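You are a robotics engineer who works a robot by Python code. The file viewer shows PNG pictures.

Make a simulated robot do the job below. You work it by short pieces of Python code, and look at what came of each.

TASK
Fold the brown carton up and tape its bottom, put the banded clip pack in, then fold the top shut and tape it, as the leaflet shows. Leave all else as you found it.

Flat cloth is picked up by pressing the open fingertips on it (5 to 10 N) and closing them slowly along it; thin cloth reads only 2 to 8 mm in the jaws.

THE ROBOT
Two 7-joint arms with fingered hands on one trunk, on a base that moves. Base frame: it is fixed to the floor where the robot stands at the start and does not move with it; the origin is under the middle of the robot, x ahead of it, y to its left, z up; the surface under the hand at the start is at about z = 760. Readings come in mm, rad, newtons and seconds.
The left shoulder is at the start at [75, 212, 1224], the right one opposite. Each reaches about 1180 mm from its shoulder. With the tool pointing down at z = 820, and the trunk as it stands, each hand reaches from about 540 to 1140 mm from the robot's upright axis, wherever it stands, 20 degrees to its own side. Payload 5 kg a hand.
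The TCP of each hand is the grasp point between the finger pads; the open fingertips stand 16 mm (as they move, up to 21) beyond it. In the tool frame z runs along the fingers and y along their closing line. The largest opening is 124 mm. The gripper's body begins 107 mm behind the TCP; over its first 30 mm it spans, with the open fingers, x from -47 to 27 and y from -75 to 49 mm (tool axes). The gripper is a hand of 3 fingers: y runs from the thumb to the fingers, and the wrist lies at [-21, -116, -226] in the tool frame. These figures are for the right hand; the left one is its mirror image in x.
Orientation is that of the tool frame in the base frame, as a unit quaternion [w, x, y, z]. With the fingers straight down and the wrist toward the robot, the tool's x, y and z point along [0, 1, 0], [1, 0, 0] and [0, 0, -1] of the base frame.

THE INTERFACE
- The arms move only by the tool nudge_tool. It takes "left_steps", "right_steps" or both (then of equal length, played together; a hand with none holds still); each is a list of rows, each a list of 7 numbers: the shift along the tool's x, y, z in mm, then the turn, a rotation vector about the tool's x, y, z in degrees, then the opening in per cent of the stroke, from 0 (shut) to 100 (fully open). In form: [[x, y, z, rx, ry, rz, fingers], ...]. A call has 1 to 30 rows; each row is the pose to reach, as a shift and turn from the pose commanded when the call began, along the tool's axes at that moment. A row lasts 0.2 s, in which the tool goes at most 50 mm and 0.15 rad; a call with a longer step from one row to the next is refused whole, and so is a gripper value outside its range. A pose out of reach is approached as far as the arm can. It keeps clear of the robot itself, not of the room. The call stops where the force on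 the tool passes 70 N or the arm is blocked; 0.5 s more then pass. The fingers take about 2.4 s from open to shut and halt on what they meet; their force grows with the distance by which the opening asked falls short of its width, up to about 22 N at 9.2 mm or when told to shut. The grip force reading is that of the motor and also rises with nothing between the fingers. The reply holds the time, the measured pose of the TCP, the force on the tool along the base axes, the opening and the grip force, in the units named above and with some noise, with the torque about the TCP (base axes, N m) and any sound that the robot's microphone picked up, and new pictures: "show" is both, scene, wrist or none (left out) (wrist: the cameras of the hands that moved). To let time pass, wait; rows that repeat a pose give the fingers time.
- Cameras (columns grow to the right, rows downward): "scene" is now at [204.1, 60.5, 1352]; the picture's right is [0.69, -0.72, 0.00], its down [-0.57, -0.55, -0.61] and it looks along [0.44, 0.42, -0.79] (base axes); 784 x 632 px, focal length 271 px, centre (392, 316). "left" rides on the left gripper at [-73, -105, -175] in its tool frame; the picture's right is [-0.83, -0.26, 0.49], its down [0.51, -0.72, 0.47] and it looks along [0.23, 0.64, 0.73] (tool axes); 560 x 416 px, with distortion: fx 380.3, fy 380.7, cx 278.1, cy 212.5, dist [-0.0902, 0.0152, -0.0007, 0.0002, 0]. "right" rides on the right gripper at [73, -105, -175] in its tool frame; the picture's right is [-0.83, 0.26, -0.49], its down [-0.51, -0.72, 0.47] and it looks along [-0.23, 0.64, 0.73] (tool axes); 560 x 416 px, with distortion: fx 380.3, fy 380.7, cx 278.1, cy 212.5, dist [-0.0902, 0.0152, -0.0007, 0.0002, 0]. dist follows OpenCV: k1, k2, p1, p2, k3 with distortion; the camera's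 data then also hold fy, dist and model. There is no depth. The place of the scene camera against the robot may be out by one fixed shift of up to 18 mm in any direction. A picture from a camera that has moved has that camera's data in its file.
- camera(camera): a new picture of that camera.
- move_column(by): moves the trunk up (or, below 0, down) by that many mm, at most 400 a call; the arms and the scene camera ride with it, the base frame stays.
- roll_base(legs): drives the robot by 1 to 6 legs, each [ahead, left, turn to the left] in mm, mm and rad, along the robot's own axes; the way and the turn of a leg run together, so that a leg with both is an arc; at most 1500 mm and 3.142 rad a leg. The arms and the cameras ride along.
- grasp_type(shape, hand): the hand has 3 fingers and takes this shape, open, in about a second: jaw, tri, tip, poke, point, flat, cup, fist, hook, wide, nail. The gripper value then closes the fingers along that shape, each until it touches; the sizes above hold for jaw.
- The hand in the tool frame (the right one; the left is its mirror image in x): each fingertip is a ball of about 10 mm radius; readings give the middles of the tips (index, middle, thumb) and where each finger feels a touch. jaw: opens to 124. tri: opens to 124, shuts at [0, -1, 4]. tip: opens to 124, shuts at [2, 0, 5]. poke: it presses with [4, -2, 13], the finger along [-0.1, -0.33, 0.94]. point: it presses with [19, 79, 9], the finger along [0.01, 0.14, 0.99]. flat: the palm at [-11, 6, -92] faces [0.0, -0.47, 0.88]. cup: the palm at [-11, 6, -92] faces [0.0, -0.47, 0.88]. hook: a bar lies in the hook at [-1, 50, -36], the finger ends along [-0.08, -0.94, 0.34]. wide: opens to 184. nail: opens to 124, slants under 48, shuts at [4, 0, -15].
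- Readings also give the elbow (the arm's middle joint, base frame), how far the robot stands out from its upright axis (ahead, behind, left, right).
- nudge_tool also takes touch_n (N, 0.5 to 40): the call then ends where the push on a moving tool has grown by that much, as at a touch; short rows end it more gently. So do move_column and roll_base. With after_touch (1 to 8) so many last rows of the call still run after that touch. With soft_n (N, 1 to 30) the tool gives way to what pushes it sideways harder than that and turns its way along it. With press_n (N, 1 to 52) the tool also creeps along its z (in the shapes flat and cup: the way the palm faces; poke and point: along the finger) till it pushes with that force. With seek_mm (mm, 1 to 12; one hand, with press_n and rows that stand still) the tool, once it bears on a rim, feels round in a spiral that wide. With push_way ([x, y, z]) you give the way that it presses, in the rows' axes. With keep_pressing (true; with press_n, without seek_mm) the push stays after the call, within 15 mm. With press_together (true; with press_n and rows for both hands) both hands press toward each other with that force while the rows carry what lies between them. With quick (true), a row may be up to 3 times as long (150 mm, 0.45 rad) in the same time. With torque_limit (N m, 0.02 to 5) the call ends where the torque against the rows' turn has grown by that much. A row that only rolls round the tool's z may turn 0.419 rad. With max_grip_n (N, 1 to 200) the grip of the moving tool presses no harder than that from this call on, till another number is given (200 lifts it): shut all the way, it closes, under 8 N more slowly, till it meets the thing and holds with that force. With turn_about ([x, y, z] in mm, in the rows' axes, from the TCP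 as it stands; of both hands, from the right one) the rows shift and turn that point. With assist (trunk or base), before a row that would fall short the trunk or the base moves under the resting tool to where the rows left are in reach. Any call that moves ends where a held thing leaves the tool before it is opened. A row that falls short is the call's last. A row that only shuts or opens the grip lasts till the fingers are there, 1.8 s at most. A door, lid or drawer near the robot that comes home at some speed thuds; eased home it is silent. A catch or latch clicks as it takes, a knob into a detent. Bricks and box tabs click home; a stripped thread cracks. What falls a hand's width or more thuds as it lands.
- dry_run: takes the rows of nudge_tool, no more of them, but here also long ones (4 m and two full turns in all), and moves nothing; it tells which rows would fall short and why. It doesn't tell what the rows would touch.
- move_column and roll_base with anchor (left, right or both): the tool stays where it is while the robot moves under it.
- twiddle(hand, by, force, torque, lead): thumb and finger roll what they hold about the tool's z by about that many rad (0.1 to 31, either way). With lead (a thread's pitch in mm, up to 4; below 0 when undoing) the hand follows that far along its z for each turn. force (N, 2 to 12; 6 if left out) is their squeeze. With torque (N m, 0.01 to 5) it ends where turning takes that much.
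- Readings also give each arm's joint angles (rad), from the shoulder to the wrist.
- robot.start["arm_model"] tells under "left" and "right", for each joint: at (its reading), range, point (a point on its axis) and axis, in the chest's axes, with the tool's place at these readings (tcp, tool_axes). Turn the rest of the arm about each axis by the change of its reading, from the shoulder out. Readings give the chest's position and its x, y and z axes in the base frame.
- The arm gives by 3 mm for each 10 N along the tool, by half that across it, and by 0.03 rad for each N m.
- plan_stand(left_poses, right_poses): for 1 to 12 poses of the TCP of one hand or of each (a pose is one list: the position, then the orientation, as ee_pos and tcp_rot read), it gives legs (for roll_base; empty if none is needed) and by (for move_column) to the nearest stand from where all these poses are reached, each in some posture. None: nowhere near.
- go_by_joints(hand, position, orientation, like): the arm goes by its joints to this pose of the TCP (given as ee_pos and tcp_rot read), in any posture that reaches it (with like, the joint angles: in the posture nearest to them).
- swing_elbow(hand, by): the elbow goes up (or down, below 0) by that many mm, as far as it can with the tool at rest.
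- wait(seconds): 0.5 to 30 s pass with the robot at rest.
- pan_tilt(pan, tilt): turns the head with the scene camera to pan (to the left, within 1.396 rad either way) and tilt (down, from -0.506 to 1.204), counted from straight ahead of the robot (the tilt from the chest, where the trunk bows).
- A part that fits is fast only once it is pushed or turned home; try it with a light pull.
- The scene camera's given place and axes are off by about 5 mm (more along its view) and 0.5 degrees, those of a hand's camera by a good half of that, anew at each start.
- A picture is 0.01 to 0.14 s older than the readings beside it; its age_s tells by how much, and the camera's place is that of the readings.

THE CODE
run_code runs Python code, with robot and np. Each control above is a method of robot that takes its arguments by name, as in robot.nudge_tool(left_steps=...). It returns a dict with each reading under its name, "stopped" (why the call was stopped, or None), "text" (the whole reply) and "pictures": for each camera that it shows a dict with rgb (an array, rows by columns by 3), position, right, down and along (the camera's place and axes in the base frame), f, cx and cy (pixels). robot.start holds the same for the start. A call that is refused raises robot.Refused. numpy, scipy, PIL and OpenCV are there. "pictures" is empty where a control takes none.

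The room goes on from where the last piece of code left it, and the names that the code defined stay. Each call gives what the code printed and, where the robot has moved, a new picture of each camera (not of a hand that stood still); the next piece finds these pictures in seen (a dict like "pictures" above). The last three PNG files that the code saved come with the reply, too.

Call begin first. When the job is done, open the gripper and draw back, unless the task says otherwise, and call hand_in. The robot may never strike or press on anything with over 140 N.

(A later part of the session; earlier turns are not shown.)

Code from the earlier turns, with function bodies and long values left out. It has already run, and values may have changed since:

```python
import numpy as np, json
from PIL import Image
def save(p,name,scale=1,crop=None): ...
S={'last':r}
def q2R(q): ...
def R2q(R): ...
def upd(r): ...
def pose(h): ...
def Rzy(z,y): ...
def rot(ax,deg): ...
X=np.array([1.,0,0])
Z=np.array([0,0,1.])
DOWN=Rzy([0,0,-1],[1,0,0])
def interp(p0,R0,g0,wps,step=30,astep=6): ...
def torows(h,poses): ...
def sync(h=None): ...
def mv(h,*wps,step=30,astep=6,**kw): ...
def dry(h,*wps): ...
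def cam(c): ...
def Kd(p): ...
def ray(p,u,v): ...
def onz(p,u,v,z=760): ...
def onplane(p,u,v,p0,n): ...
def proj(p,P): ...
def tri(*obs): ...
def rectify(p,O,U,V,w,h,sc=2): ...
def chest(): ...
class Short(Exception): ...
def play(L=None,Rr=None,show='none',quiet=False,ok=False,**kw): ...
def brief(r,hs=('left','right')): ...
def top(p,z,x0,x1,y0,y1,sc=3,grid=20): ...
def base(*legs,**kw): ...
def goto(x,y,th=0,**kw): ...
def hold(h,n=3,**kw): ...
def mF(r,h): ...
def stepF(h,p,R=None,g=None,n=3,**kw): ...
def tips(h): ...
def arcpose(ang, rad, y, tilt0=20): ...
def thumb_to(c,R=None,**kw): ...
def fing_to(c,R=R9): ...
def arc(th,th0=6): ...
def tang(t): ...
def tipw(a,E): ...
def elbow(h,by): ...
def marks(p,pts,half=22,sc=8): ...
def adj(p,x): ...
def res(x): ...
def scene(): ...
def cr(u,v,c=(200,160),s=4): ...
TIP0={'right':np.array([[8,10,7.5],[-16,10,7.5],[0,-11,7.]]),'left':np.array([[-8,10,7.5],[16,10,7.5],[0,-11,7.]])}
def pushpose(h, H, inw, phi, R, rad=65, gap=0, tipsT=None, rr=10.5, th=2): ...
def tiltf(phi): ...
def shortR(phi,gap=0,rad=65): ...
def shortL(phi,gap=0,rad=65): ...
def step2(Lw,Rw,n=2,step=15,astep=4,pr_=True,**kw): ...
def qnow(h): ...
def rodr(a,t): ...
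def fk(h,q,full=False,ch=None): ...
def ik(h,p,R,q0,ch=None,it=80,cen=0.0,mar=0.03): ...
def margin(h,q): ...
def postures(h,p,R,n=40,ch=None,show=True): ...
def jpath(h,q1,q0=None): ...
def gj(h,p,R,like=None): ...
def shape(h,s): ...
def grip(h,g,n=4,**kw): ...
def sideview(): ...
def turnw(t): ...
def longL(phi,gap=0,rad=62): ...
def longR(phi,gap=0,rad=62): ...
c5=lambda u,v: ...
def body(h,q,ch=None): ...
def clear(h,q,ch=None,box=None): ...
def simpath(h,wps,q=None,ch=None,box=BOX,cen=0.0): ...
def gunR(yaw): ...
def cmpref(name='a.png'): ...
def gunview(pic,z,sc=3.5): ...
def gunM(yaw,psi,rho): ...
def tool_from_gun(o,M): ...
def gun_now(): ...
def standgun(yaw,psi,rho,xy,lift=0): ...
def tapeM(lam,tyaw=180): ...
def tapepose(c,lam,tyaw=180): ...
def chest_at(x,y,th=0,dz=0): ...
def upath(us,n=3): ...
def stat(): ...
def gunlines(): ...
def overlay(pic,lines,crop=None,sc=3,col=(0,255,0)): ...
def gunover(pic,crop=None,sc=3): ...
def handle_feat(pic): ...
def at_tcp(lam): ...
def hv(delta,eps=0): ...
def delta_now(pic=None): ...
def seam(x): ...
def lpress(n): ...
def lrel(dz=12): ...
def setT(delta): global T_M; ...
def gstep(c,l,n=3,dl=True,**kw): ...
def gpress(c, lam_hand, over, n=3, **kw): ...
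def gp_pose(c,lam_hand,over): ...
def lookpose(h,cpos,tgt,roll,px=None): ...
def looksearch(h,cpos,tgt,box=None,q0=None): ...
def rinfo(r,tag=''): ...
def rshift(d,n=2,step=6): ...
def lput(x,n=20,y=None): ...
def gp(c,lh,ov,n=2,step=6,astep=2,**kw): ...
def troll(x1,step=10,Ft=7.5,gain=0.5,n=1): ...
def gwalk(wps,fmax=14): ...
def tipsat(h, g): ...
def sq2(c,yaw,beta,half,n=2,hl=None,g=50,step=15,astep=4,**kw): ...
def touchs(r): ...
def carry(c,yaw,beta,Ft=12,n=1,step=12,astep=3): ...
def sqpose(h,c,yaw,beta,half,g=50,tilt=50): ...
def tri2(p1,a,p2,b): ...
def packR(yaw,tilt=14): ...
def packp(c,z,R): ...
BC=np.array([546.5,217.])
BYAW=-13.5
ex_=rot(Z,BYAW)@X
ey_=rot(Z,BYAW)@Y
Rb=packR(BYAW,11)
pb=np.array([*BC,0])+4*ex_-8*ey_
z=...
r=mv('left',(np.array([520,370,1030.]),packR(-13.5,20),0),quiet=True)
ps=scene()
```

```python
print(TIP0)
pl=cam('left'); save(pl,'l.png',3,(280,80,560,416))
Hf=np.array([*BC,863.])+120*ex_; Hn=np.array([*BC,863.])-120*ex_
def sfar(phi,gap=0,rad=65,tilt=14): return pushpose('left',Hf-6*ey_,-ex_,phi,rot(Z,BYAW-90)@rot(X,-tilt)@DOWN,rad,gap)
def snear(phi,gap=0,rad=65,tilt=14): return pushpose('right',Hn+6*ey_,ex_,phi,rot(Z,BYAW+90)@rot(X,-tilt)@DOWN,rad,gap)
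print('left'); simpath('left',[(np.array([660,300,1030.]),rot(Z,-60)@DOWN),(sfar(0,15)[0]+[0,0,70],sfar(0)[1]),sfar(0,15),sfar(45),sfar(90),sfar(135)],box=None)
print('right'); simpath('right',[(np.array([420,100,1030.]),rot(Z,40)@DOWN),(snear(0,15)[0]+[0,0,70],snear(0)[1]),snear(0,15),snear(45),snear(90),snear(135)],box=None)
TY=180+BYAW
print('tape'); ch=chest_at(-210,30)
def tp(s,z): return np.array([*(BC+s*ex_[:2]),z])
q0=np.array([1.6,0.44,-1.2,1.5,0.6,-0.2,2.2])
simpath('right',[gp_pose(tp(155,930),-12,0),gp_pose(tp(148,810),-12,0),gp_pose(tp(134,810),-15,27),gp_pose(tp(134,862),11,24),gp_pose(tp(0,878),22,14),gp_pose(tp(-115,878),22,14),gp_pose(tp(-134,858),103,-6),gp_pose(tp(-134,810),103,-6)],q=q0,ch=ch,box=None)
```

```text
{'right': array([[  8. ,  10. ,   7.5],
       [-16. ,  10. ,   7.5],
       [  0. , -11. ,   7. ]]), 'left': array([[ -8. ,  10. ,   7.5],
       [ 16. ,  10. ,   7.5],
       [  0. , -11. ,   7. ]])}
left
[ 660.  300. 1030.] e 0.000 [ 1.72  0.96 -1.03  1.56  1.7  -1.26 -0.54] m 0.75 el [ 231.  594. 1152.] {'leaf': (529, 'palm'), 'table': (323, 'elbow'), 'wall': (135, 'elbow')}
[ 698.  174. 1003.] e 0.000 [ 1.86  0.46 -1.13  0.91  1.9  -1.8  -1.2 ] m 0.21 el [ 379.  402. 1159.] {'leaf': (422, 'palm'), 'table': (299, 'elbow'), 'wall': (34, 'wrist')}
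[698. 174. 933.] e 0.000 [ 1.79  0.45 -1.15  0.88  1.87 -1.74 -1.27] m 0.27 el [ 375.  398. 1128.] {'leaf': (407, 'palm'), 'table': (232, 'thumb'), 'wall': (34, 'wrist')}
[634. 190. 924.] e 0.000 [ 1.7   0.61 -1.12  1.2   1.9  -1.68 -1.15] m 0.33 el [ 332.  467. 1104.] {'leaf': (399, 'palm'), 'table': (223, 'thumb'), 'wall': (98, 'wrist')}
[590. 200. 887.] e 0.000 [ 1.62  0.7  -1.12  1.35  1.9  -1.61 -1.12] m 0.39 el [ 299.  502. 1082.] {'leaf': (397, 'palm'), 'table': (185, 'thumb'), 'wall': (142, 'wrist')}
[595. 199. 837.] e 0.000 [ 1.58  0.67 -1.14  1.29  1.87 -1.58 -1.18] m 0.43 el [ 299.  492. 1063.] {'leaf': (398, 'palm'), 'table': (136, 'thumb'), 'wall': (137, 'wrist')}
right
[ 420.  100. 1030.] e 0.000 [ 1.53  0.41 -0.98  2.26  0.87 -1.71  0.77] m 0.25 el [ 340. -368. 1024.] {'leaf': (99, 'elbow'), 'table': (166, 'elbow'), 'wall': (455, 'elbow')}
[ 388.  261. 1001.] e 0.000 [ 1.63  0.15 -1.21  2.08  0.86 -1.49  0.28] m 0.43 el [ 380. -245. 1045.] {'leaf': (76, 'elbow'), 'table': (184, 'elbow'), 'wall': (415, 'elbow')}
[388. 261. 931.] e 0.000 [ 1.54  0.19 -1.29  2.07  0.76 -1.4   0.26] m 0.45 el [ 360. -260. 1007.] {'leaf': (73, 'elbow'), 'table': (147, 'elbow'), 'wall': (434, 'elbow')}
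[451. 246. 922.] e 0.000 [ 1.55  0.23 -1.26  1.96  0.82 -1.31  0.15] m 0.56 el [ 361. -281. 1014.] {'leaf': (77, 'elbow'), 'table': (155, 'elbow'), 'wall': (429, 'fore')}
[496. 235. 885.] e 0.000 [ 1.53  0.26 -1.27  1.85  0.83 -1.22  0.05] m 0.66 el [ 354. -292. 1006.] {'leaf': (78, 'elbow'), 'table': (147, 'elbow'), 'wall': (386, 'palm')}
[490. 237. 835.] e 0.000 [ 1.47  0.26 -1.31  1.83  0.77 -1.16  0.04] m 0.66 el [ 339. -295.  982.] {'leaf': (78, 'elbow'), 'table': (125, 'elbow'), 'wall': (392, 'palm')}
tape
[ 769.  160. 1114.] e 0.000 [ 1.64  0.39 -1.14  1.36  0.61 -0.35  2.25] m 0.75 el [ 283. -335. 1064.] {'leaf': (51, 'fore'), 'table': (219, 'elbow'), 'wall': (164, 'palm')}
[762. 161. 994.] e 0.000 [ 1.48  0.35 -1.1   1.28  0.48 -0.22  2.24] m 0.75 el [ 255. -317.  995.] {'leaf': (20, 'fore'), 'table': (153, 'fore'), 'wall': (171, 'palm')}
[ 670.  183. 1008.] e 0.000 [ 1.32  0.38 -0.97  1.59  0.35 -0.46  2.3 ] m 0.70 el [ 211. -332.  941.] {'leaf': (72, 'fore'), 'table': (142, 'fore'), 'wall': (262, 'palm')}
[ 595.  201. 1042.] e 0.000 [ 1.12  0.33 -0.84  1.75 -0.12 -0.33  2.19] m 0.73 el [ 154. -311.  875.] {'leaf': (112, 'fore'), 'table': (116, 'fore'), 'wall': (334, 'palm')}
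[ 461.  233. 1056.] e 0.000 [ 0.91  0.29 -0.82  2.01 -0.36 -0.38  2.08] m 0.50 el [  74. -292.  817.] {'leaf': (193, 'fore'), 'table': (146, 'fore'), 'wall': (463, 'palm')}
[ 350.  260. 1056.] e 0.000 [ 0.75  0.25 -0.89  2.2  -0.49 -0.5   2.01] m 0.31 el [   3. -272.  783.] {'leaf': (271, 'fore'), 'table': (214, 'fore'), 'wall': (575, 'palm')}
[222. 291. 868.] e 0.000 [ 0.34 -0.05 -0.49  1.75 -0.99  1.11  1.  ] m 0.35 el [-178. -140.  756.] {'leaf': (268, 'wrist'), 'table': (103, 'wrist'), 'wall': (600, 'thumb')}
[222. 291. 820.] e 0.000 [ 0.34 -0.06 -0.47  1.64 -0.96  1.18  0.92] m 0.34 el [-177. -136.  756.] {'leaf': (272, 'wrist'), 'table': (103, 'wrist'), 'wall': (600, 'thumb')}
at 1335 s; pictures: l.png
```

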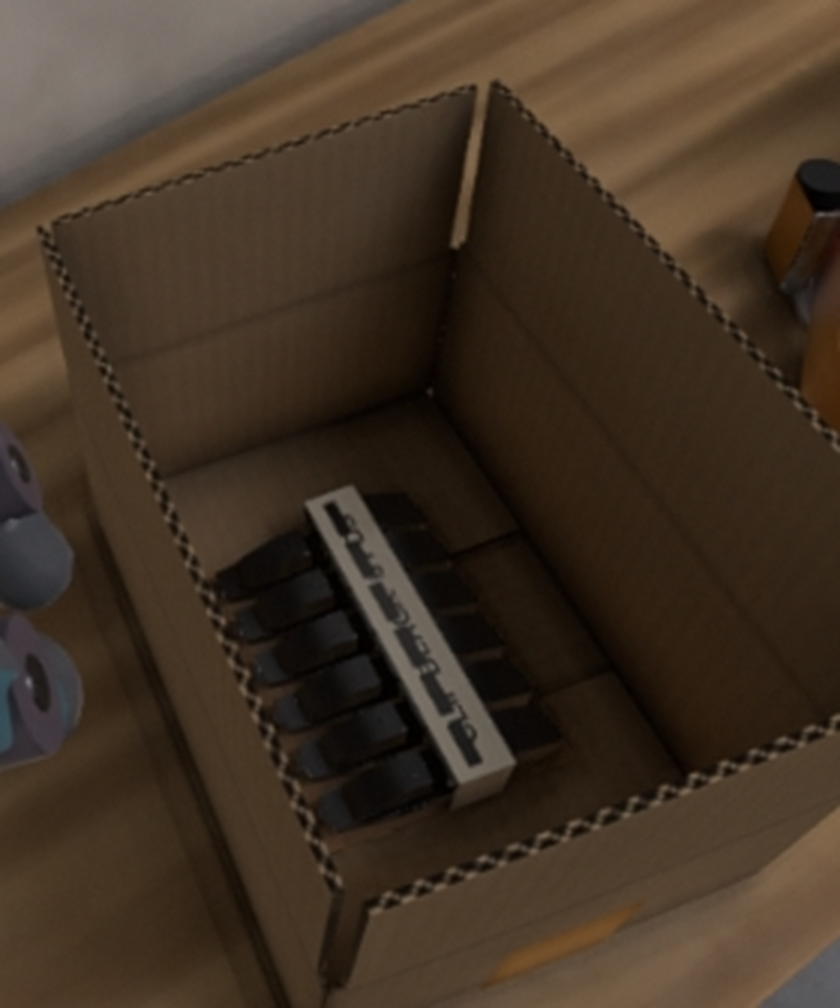

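```python
Pf=np.array([*BC,0])+118*ex_; Pn=np.array([*BC,0])-122*ex_
def bf(P): d=np.array(P)-[*BC,0]; return np.round([d@ex_,d@ey_,d[2]],1)
for uv in [(457,247),(115,365),(300,305)]: print('far hinge',bf(onplane(pl,280+uv[0]/3-.5,80+uv[1]/3-.5,Pf,ex_)))
for uv in [(475,87),(55,222)]: print('far top',bf(onz(pl,280+uv[0]/3-.5,80+uv[1]/3-.5,948)))
for uv in [(495,82),(42,230),(337,885),(372,910),(840,722)]: print('tops',bf(onz(pl,280+uv[0]/3-.5,80+uv[1]/3-.5,950)))
for uv in [(330,980),(840,815)]: print('near hinge',bf(onplane(pl,280+uv[0]/3-.5,80+uv[1]/3-.5,Pn,ex_)))
print('scene',bf(onplane(ps,297.4-.5,265-.5,Pf,ex_)),bf(onplane(ps,320.4-.5,349.6-.5,Pn,ex_)))
for uv in [(695,752),(370,682),(850,402)]: print('foot',bf(onz(ps,190+uv[0]/5-.5,220+uv[1]/5-.5,760)))
```

```text
far hinge [118.  -77.6 872.8]
far hinge [118.   70.1 870.9]
far hinge [118.   -8.8 869.6]
far top [123.8 -78.1 948. ]
far top [124.2  81.7 948. ]
tops [120.9 -84.  950. ]
tops [120.3  87.4 950. ]
tops [-108.6   87.7  950. ]
tops [-116.    82.9  950. ]
tops [-115.2  -33.8  950. ]
near hinge [-122.    93.9  923.2]
near hinge [-122.   -66.7  868. ]
scene [118.   82.  867.2] [-122.   -87.4  870.9]
foot [-115.   -82.7  760. ]
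foot [-116.8   93.   760. ]
foot [122.8 -86.8 760. ]
at 1335 s; pictures: none, as the robot has not moved
```

```python
BC=BC+3*ex_[:2]+2*ey_[:2]
Hf=np.array([*BC,866.])+119*ex_; Hn=np.array([*BC,866.])-119*ex_
def sfar(phi,gap=0,rad=64,tilt=13): return pushpose('left',Hf-6*ey_,-ex_,phi,rot(Z,BYAW-90)@rot(X,-tilt)@DOWN,rad,gap)+(0,)
def snear(phi,gap=0,rad=64,tilt=13): return pushpose('right',Hn+6*ey_,ex_,phi,rot(Z,BYAW+90)@rot(X,-tilt)@DOWN,rad,gap)+(0,)
up=lambda w,dz:(w[0]+[0,0,dz],w[1],w[2])
r=step2([(np.array([640,310,1040.]),rot(Z,-60)@DOWN,0),up(sfar(0,14),85)],[(np.array([440,110,1050.]),rot(Z,40)@DOWN,0),up(snear(0,16),85)],n=2,step=25,astep=5)
print(qnow('left'),qnow('right'),clear('left',qnow('left')),clear('right',qnow('right')),r['stands out'],r['left_width'],r['right_width'])
r=step2([sfar(0,14)],[snear(0,16)],n=2,step=12)
print(bf(tips('left')[0]),bf(tips('left')[2]),bf(tips('right')[0]),bf(tips('right')[2]))
save(scene(),'s.png',4,(170,130,420,390))
```

```text
L [ 700.4  175.8 1022.8] [0.07 0.3  0.16] R [ 392.   262.1 1018.1] [-0.11  0.15  0.04]
[ 1.87  0.46 -1.12  0.91  1.91 -1.8  -1.2 ] [ 1.63  0.14 -1.18  2.06  0.9  -1.5   0.27] {'leaf': (430, 'palm'), 'table': (308, 'elbow'), 'wall': (34, 'wrist')} {'leaf': (77, 'elbow'), 'table': (190, 'elbow'), 'wall': (412, 'elbow')} [991.0, 260.0, 486.0, 335.0] 0.0 0.1
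L [699.7 176.  935.1] [ 0.02 -0.15 -0.2 ] R [392.5 261.2 933. ] [ 0.22  0.08 -0.28]
[147.3 -12.1 931. ] [156.4  -0.9 933.1] [-171.7   10.3  926. ] [-162.2   -0.3  931. ]
at 1343 s; pictures: scene, right, left, s.png
```

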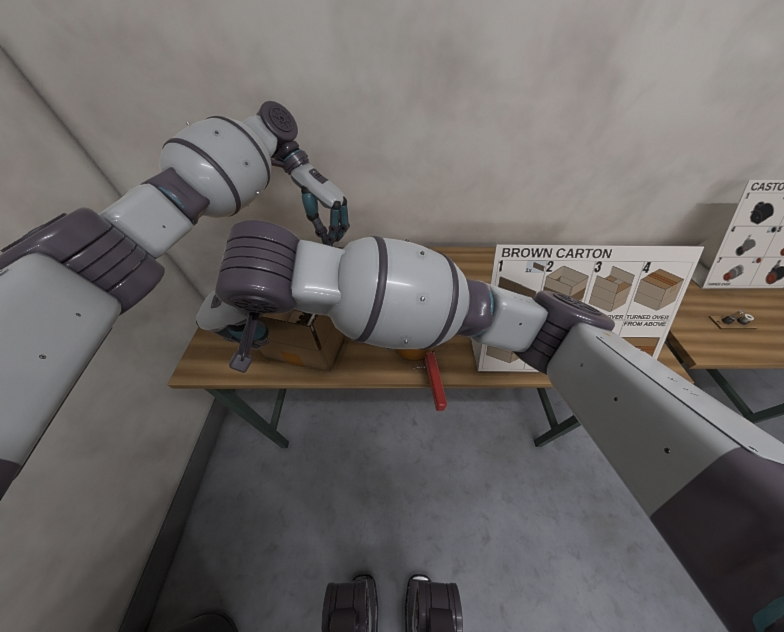

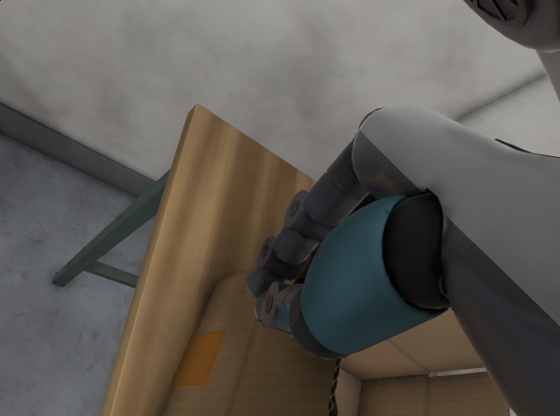

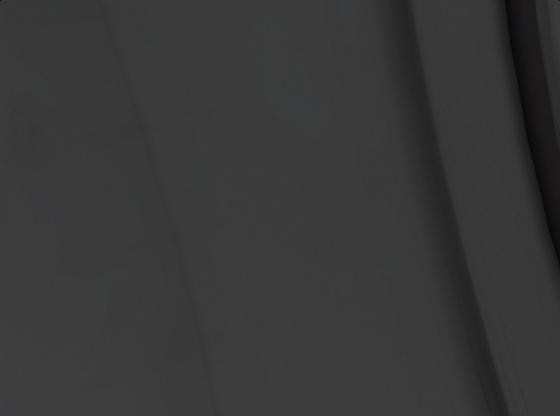

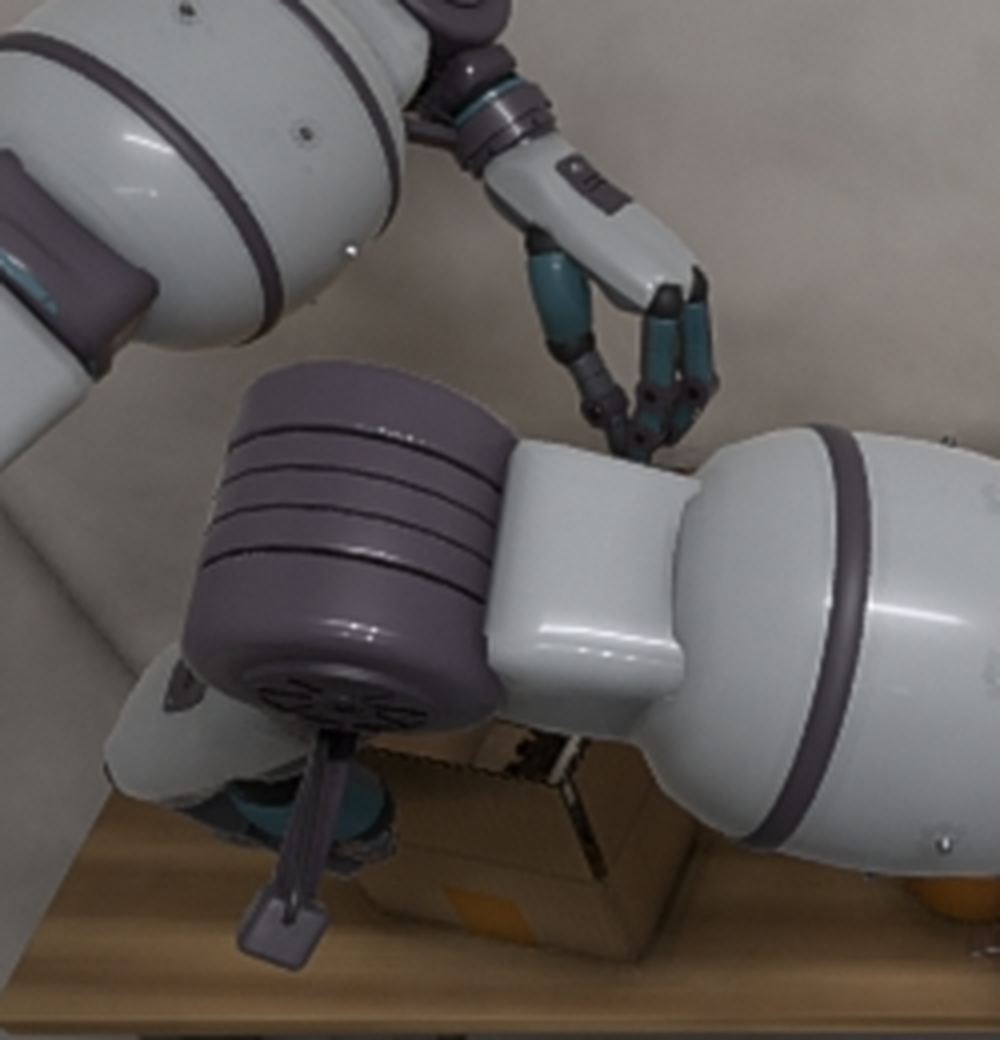

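```python
def sfold(phi,gap=0,n=1,rad=64,step=10):
    r=step2([sfar(phi,gap,rad)],[snear(phi,gap,rad)],n=n,step=step,pr_=False)
    FL,FR=mF(r,'left'),mF(r,'right')
    print(phi,'L',np.round([FL@ex_,FL@ey_,FL[2]],1),'R',np.round([FR@ex_,FR@ey_,FR[2]],1),[l.split(':')[0] for l in touchs(r)],[l for l in r['text'].split('\n') if 'heard' in l or 'reach' in l or 'clear' in l])
    return max(np.linalg.norm(FL),np.linalg.norm(FR))
sfold(0,5)
for phi in (0,6,14,24,36,50,64,78,90):
    if sfold(phi)>8: break
save(scene(),'s.png',4,(170,130,420,390))
```

```text
0 L [ 0.1 -0.1 -0.2] R [ 0.2 -0.5  0.4] [] []
0 L [-0.8 -0.7 -0.1] R [-0.   0.5  0.1] [] []
6 L [ 1.4  0.2 -0.1] R [-0.5  0.7  0.2] [] []
14 L [ 3.  -0.  -1.1] R [-2.4  0.7 -1. ] [] []
24 L [ 4.6 -0.6 -0.5] R [-2.7  1.4  0.7] ['right_touch'] []
36 L [ 3.7 -0.3 -0.3] R [-4.1  0.9  0.9] ['right_touch'] []
50 L [3.6 0.4 1.2] R [-4.  -0.1  1. ] [] []
64 L [ 2.9 -0.9  1.5] R [-3.1  1.3  2.3] [] []
78 L [1.8 0.2 2.3] R [-0.7 -0.7  2.3] [] []
90 L [0.7 0.9 2. ] R [-2.2  1.3  3. ] [] []
at 1351 s; pictures: scene, right, left, s.png
```

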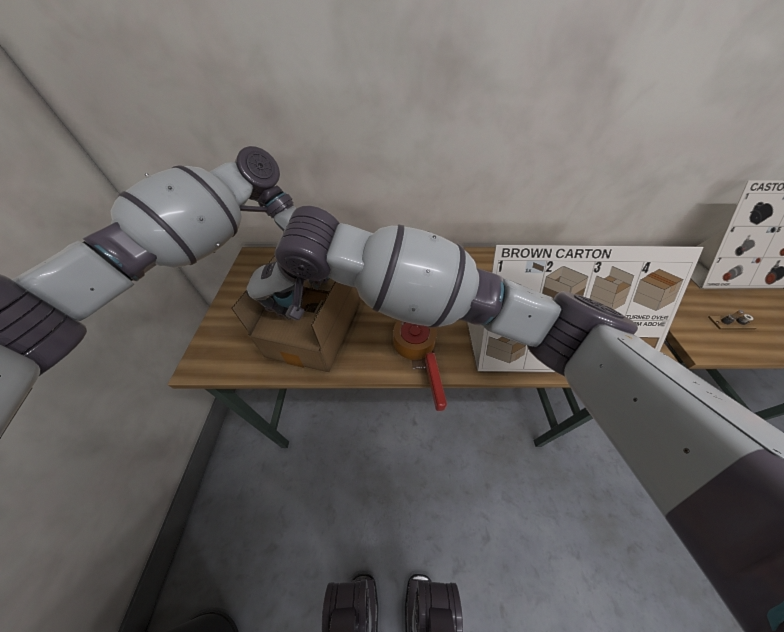

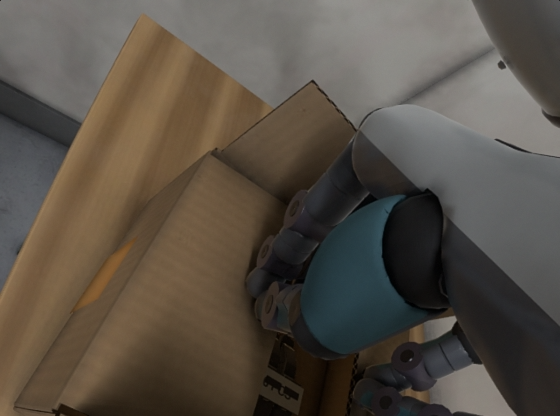

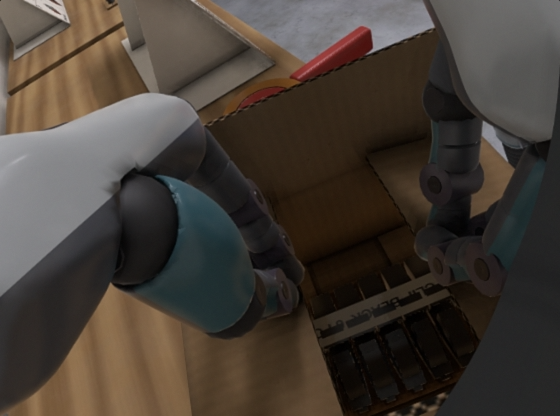

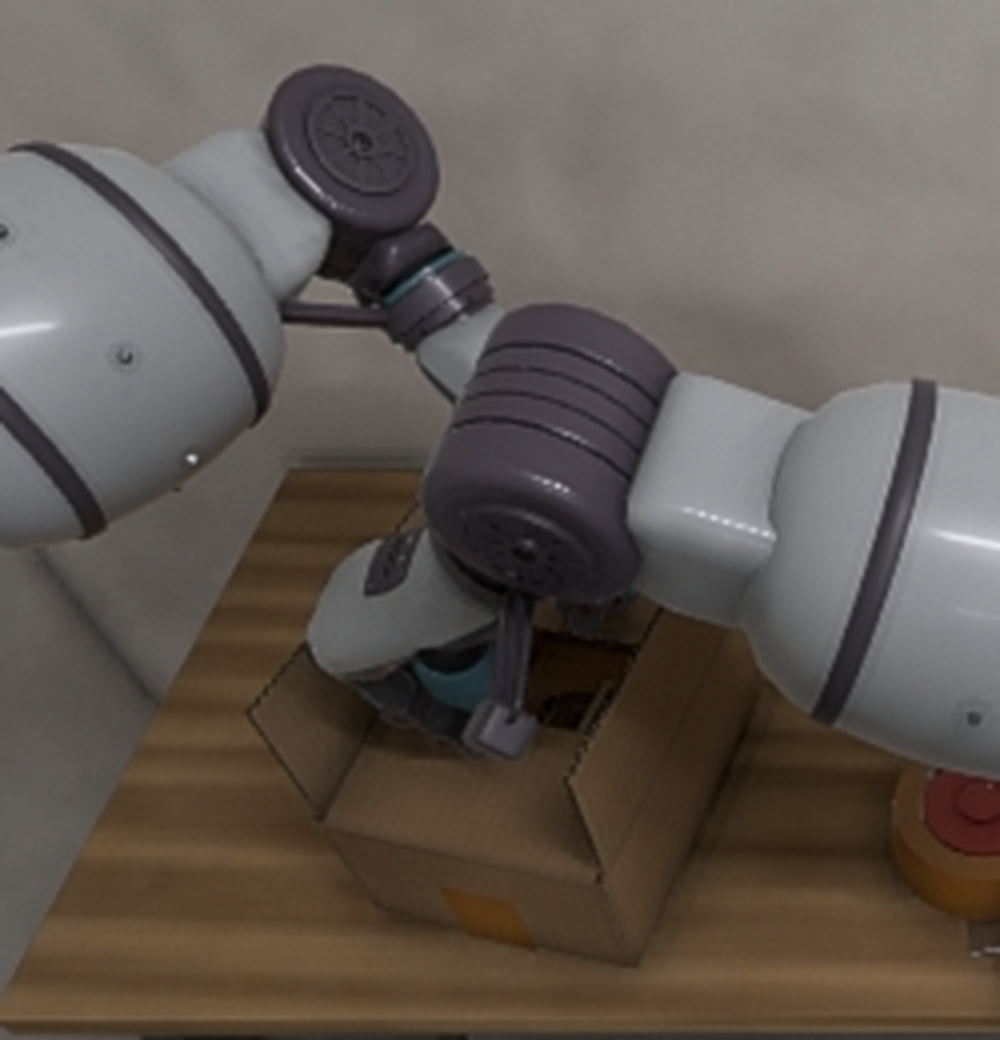

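```python
for phi in (102,113,124):
    if sfold(phi,n=2)>8: break
r=upd(robot.wait(seconds=6)); print(mF(r,'left'),mF(r,'right'))
save(cam('left'),'l.png',1.5)
for phi in (112,102,94,86): sfold(phi,n=3)
```

```text
102 L [ 1.3 -0.4  2.6] R [-1.3 -0.5  3. ] [] []
113 L [0.1 0.1 3.1] R [-0.9  0.2  3. ] [] []
124 L [-0.7 -0.2  2.9] R [0.5 0.  3.2] [] []
[-1.06  0.05  2.33] [0.38 0.41 2.78]
112 L [ 0.1 -0.3  1.3] R [0.2 0.  1.3] [] []
102 L [-0.   0.1  0.6] R [0.1 0.5 0.9] [] []
94 L [ 0.2 -0.1  0.2] R [-0.4  0.2  0.4] [] []
86 L [-0.1  0.3  0.3] R [-0.4 -0.5 -0. ] [] []
at 1364 s; pictures: scene, left, l.png
```

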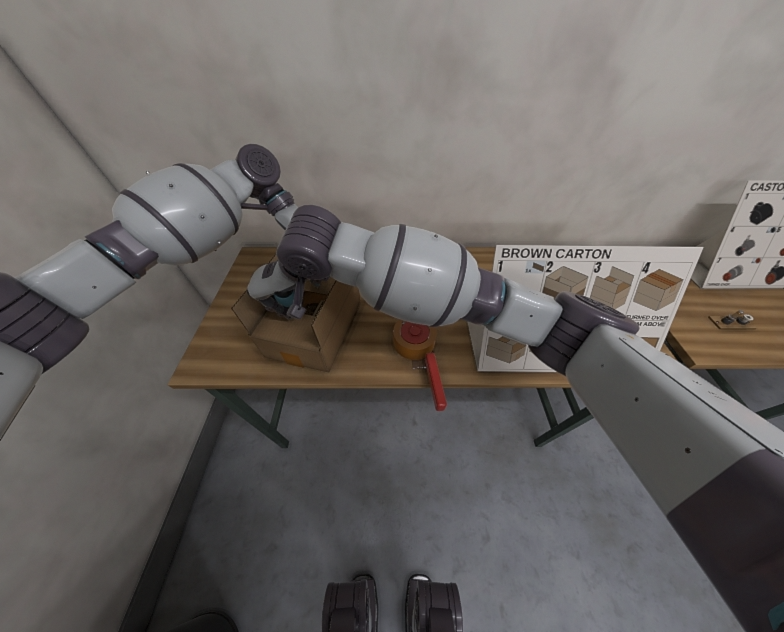

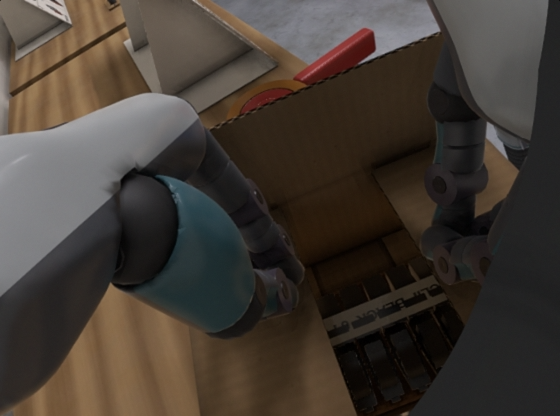

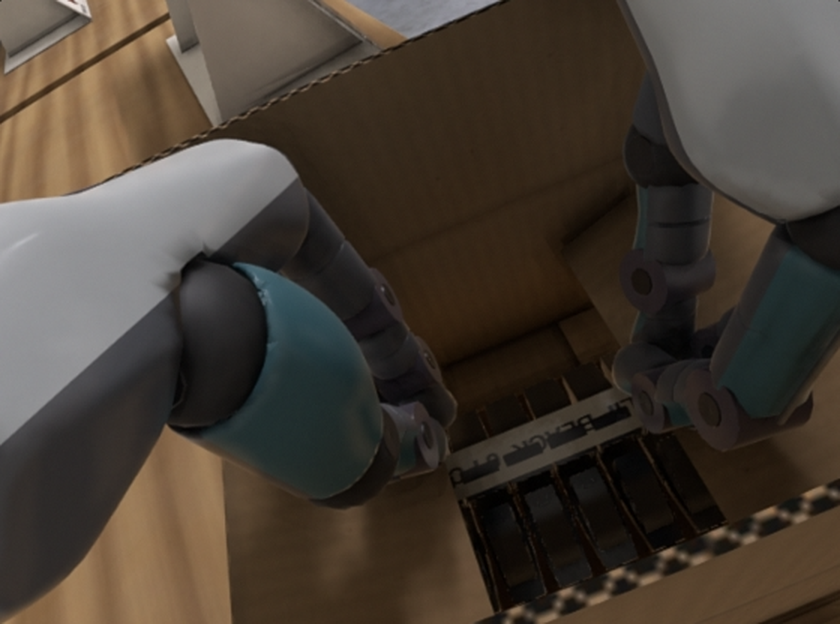

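```python
sfold(104); sfold(120)
r=upd(robot.wait(seconds=20)); print(mF(r,'left'),mF(r,'right'))
for phi in (108,101,95,88): sfold(phi,n=4)
r=step2([up(sfar(90),110)],[up(snear(90),110)],n=0,step=20)
r=step2([(np.array([600,340,1030.]),rot(Z,-50)@DOWN,0)],[(np.array([470,100,1030.]),rot(Z,30)@DOWN,0)],n=0,step=25,astep=5)
r=step2([(np.array([560,380,1010.]),packR(BYAW,30),0)],[(np.array([500,40,1010.]),rot(Z,BYAW)@rot(X,30)@DOWN,0)],n=1,step=25,astep=5)
print(qnow('left'),qnow('right'))
ps=scene(); save(ps,'s.png',5,(190,220,370,380)); pl=cam('left'); save(pl,'l.png',3,(280,80,560,416)); pr=cam('right'); save(pr,'r.png',3,(0,120,280,416))
```

```text
104 L [1.  0.  1.1] R [0.2 0.8 1.4] [] []
120 L [-0.7 -1.   0.3] R [-0.4 -0.8  2. ] [] []
[-0.31  0.07  1.52] [0.7  0.02 1.73]
108 L [-0.3  0.3  0.8] R [ 0.1 -0.2  0.7] [] []
101 L [-0.1  0.2  0.5] R [0.  0.1 0.5] [] []
95 L [ 0.2  0.1 -0.1] R [-0.1 -0.1  0.2] [] []
88 L [0.1 0.3 0.2] R [ 0.3 -0.2 -0.1] [] []
L [595.  200.2 998. ] [0.6 0.7 0.2] R [500.8 233.  997.7] [-0.5 -1.4  0.5]
L [ 598.2  339.3 1028.9] [-0.7  0.6 -0.2] R [ 470.   102.1 1031.2] [ 0.   0.4 -0.7]
L [ 562.   380.6 1008.5] [-0.3  0.3 -0.1] R [ 500.2   41.  1010.6] [ 0.1  0.1 -0.1]
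[ 1.48  1.36 -1.    1.81  1.85 -0.89  0.22] [ 1.25  0.49 -0.8   2.3   0.49 -1.7   1.54]
at 1398 s; pictures: scene, right, left, s.png, l.png, r.png
```

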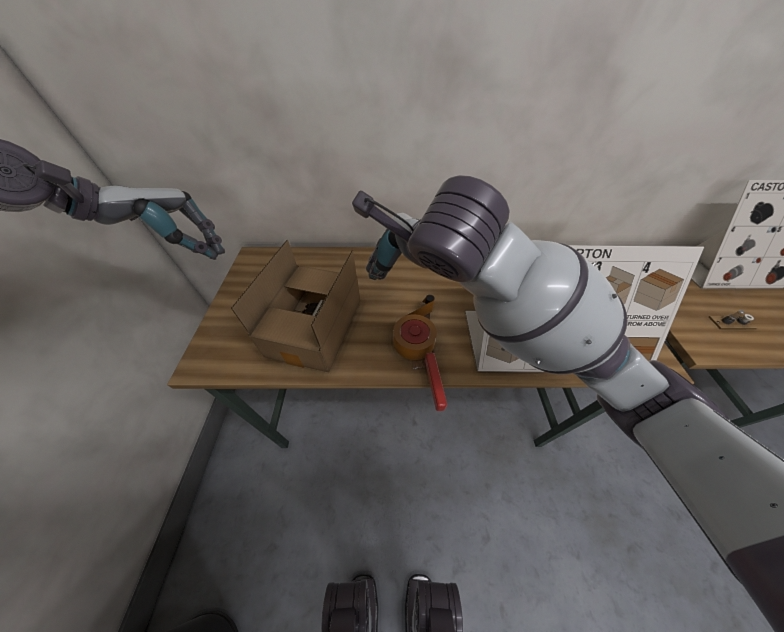

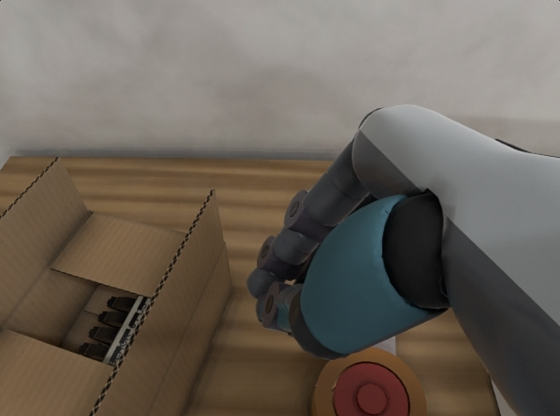

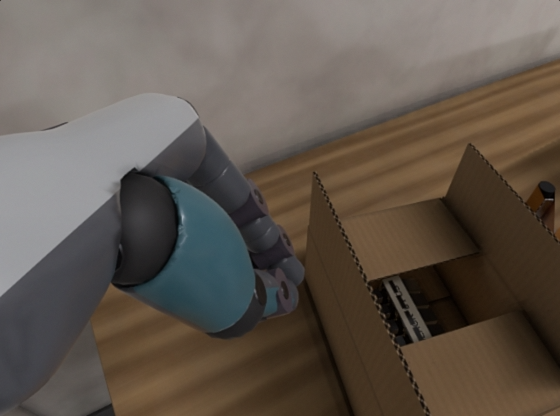

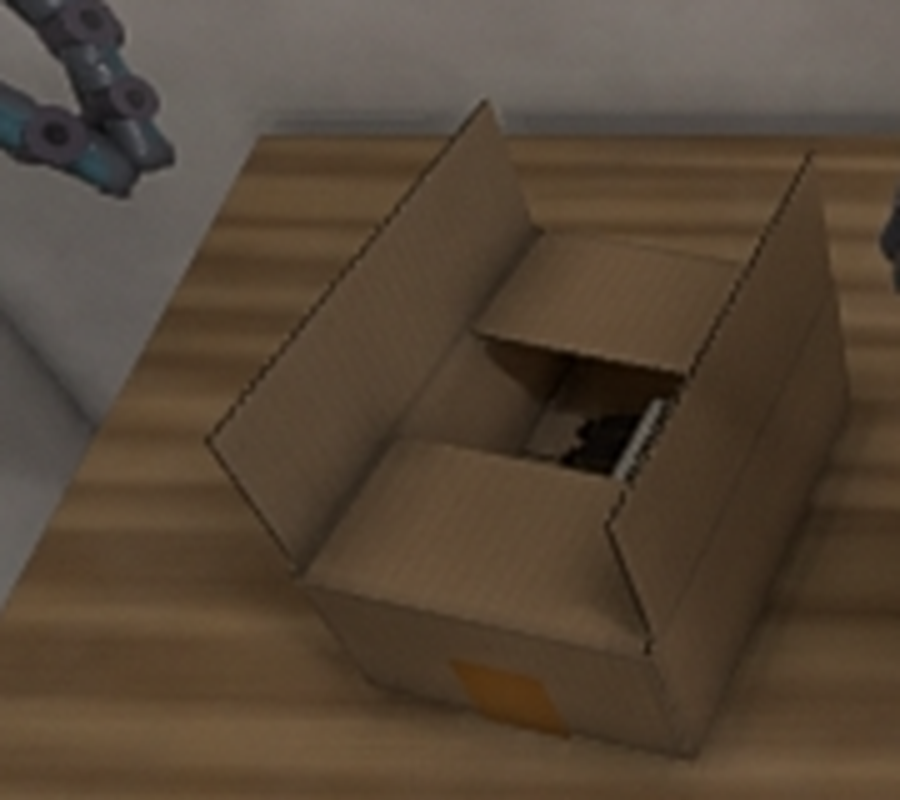

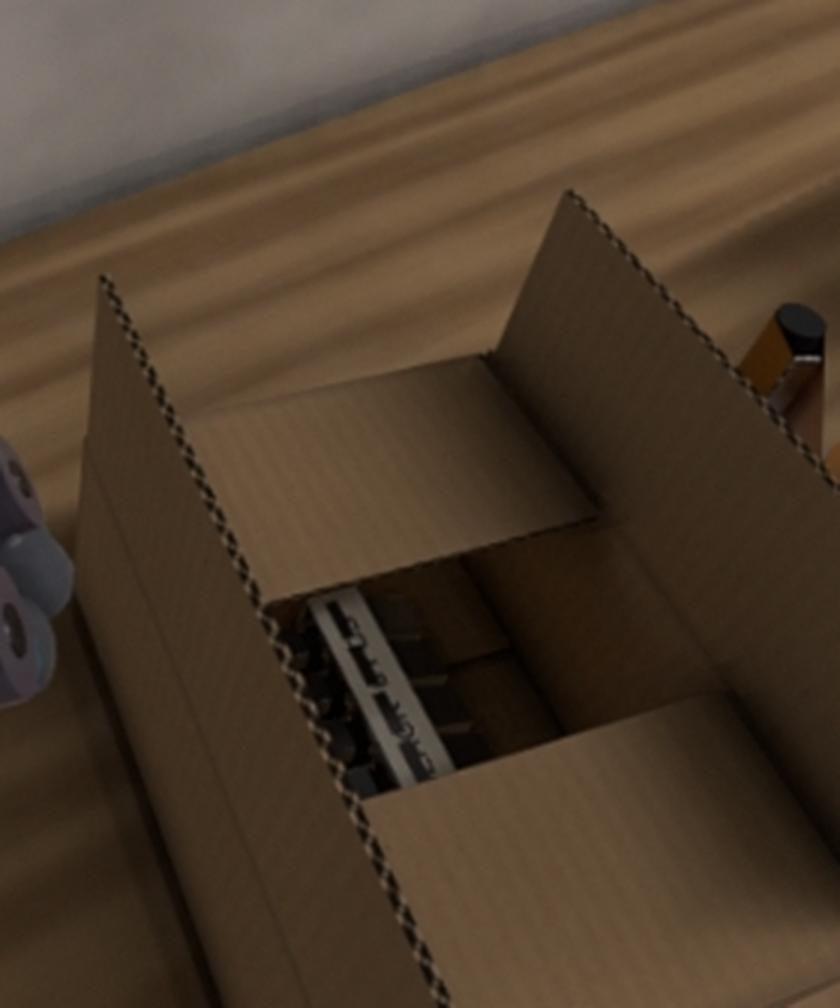

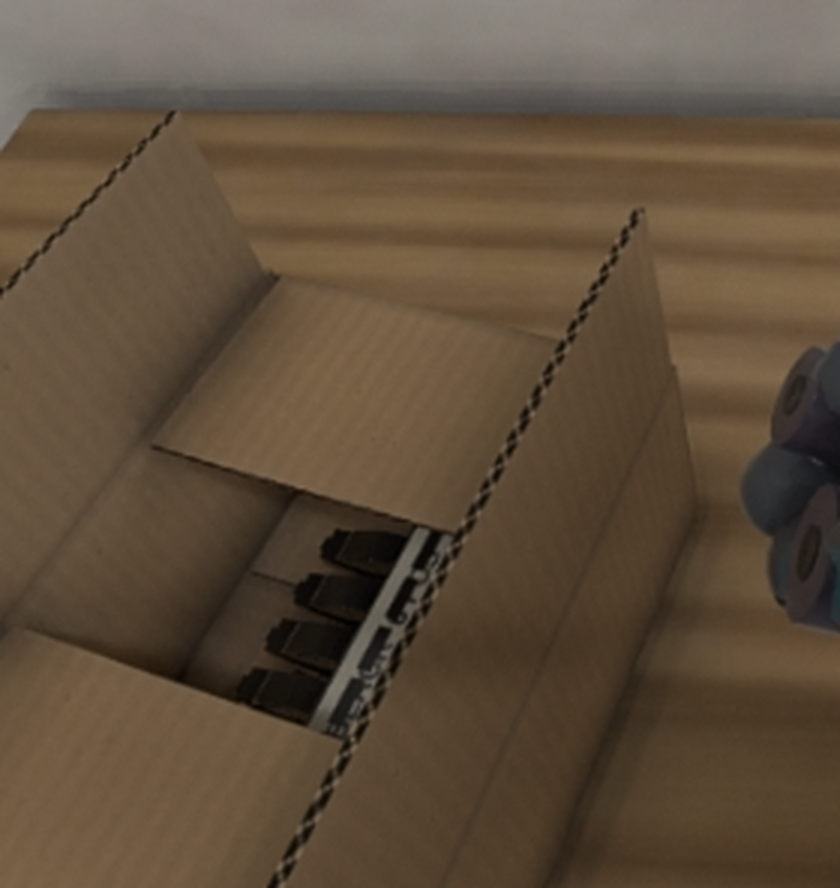

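```python
s_=lambda u,v:(ps,190+u/5-.5,220+v/5-.5); r_=lambda u,v:(pr,u/3-.5,120+v/3-.5); l_=lambda u,v:(pl,280+u/3-.5,80+v/3-.5)
for n,o in dict(far_tip_L=[s_(472,331),r_(152,447)],far_hinge_L=[s_(540,230),r_(277,273)],near_tip_L=[s_(400,437),r_(12,627)],long_L_far=[s_(487,100),r_(175,111),l_(103,275)],long_R_far=[s_(812,152),r_(640,208),l_(570,190)]).items():
    P,e=tri(*o); print(n,bf(P),e)
for n,uv in dict(far_tip_R=(600,515),far_hinge_R=(487,355),near_tip_R=(727,690)).items(): print(n,bf(onplane(*l_(*uv),np.array([*BC,0])-80*ey_,ey_)))
for n,uv in dict(far_tip_L=(472,331),far_hinge_L=(540,230),near_tip_L=(400,437),near_hinge_L=(300,577)).items(): print(n,bf(onplane(*s_(*uv),np.array([*BC,0])+80*ey_,ey_)))
for uv in [(208,440),(608,522)]: print('top',bf(onz(*s_(*uv),951)))
for uv in [(695,757),(370,682),(850,402)]: print('foot',bf(onz(*s_(*uv),760)))
```

```text
far_tip_L [ 24.   68.9 876.6] [1.5, 1.5]
far_hinge_L [109.3  75.2 870.4] [0.5, 0.5]
near_tip_L [-45.1  72.9 873.3] [0.3, 0.3]
long_L_far [112.8  83.7 951.3] [1.1, 3.2, 2.6]
long_R_far [111.6 -88.5 950.4] [1.7, 3.2, 1.8]
far_tip_R [ 31.6 -80.  870.3]
far_hinge_R [110.  -80.  873.3]
near_tip_R [-40.2 -80.  870.1]
far_tip_L [ 35.1  80.  864.5]
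far_hinge_L [115.1  80.  865. ]
near_tip_L [-38.9  80.  864.5]
near_hinge_L [-125.3   80.   867.2]
top [-117.5   87.6  951. ]
top [-118.   -85.1  951. ]
foot [-120.5  -84.9  760. ]
foot [-119.8   92.4  760. ]
foot [120.8 -87.9 760. ]
at 1398 s; pictures: none, as the robot has not moved
```

```python
goto(-220,10,0); sync('left'); sync('right'); print(S['last']['robot x, y, heading'])
BC=BC-1.5*ex_[:2]+1*ey_[:2]
HLl=np.array([*BC,867.])+85.5*ey_; HRl=np.array([*BC,867.])-85.5*ey_
def lgL(phi,gap=0,rad=60,dz=0): 
    p,R=pushpose('left',HLl,-ey_,phi,rot(Z,BYAW)@rot(X,-35)@DOWN,rad,gap); return p+[0,0,dz],R,0
def lgR(phi,gap=0,rad=60,dz=0): 
    p,R=pushpose('right',HRl,ey_,phi,rot(Z,BYAW)@rot(X,35)@DOWN,rad,gap); return p+[0,0,dz],R,0
def lfold(phi,gap=0,n=1,rad=60,step=10,dz=0):
    r=step2([lgL(phi,gap,rad,dz)],[lgR(phi,gap,rad,dz)],n=n,step=step,pr_=False)
    FL,FR=mF(r,'left'),mF(r,'right')
    print(phi,'L',np.round([FL@ex_,FL@ey_,FL[2]],1),'R',np.round([FR@ex_,FR@ey_,FR[2]],1),'tipz',tips('left')[:,2].min().round(1),tips('right')[:,2].min().round(1),[l for l in r['text'].split('\n') if 'heard' in l or 'reach' in l or 'clear' in l])
    return max(np.linalg.norm(FL),np.linalg.norm(FR))
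lfold(0,25,dz=60,step=20,n=0); lfold(0,14,n=1)
print(qnow('left'),qnow('right'),clear('right',qnow('right')),S['last']['stands out'])
lfold(0,4)
for phi in (0,6,14,24,36,48,58,68):
    if lfold(phi)>9: break
save(scene(),'s.png',4,(190,170,420,380))
```

```text
base [-218.3, 9.7, -0.002] None
[-218.3, 9.7, -0.002]
0 L [-0.6 -0.1  0.1] R [-0.2  1.1  0.5] tipz 978.3 977.6 []
0 L [-0.3 -0.3  0.1] R [-0.1 -0.6  0.3] tipz 918.2 919.5 []
[ 1.46  1.09 -1.02  1.51  1.84 -0.85  0.13] [ 1.21  0.39 -0.85  1.98  0.37 -1.38  1.48] {'leaf': (164, 'fore'), 'table': (159, 'elbow'), 'wall': (398, 'palm')} [867.0, 260.0, 706.0, 457.0]
0 L [-1.1 -0.6  0.1] R [ 0.2 -0.8 -0.4] tipz 918.9 916.6 []
0 L [ 0.4 -0.1 -0.6] R [-0.2 -1.3 -0.3] tipz 919.0 917.4 []
6 L [-0.   1.8 -1.5] R [ 0.6 -2.9 -0.5] tipz 920.1 918.7 []
14 L [ 0.4  5.2 -0.7] R [-0.  -3.8 -1.1] tipz 920.4 918.7 []
24 L [-0.   5.7 -1.2] R [-0.9 -5.9 -0.6] tipz 919.3 918.3 []
36 L [1.7 6.2 1.9] R [ 1.1 -5.4  2.5] tipz 917.5 916.5 []
48 L [0.1 5.4 1.5] R [ 0.4 -5.1  1.2] tipz 914.7 912.2 []
58 L [0.8 3.8 2.5] R [ 0.9 -3.8  1.8] tipz 910.5 908.5 []
68 L [0.1 3.4 2.3] R [-0.  -5.   3.5] tipz 907.3 903.0 []
at 1410 s; pictures: scene, right, left, s.png
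```

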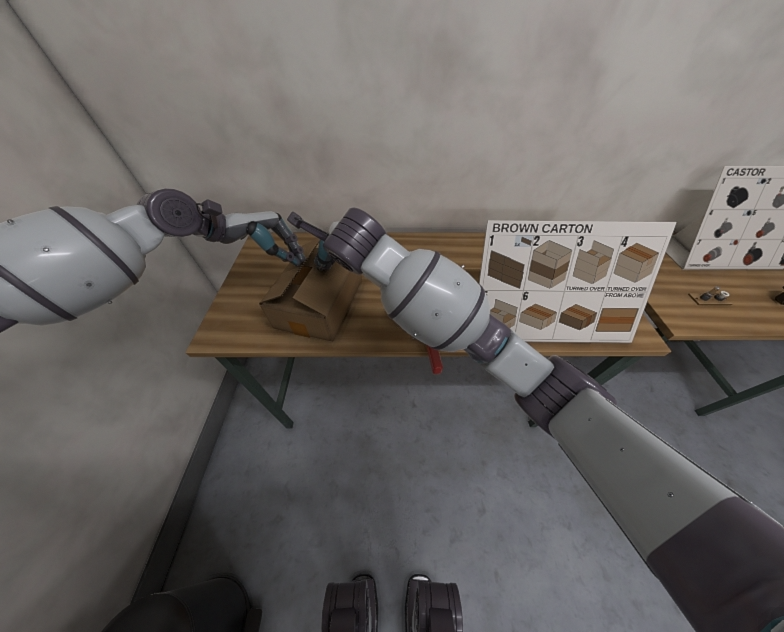

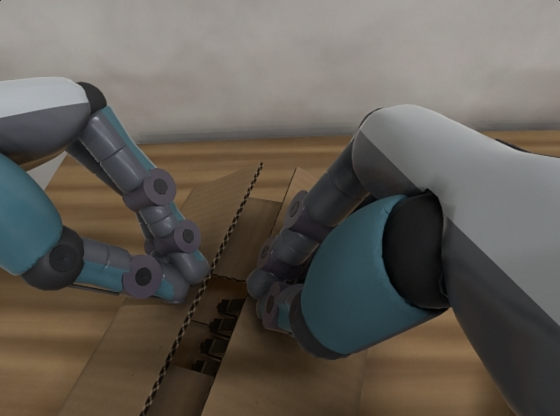

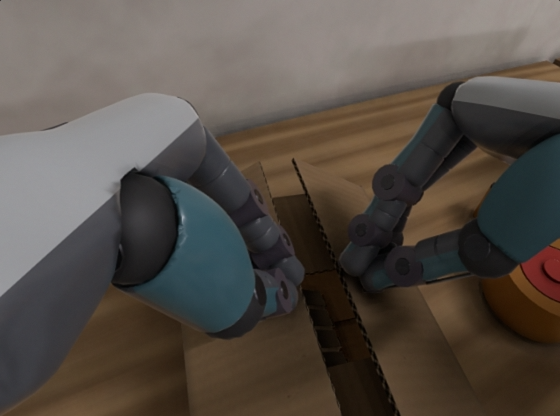

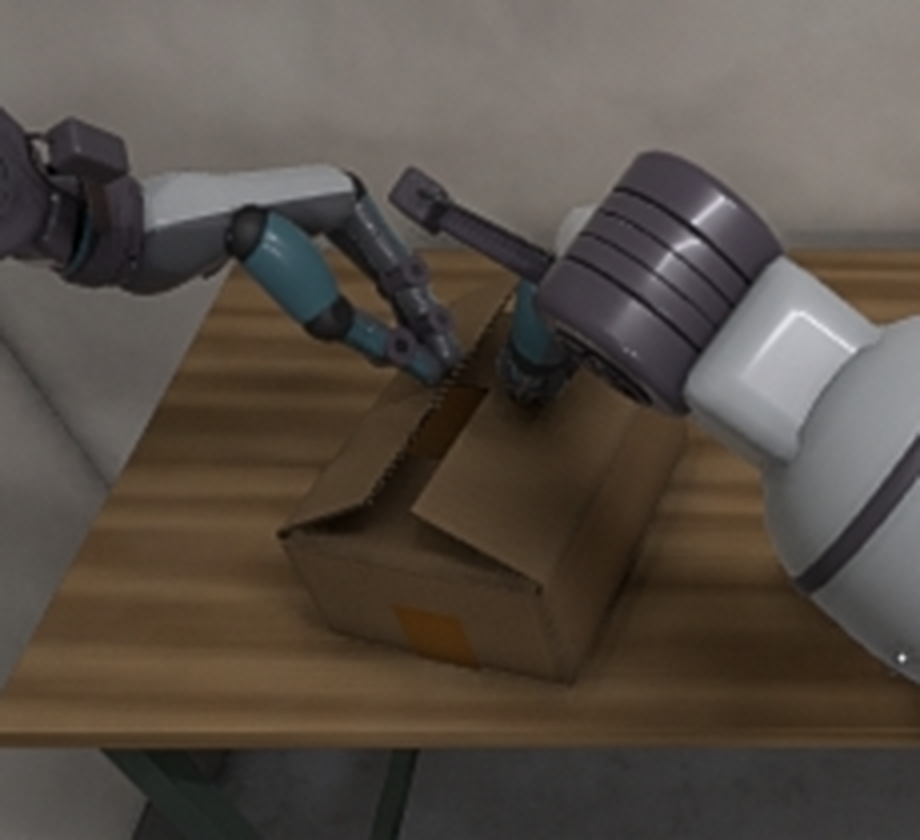

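```python
for phi in (76,83,90):
    if lfold(phi,n=2)>9: break
else:
    for dz in (-2,-4,-6,-8,-10):
        if lfold(90,dz=dz,n=2)>7.5: break
save(scene(),'s.png',4,(190,170,420,380))
```

```text
76 L [0.  4.5 4. ] R [ 0.7 -4.5  4.3] tipz 903.0 900.2 []
83 L [-0.2  4.1  4.1] R [ 0.6 -3.6  4.1] tipz 897.1 893.7 []
90 L [1.2 3.8 4.4] R [-0.7 -4.6  5.4] tipz 888.0 886.9 []
90 L [ 5.   7.5 -0.8] R [-5.2 -7.8  9. ] tipz 884.0 885.4 []
at 1414 s; pictures: scene, right, left, s.png
```

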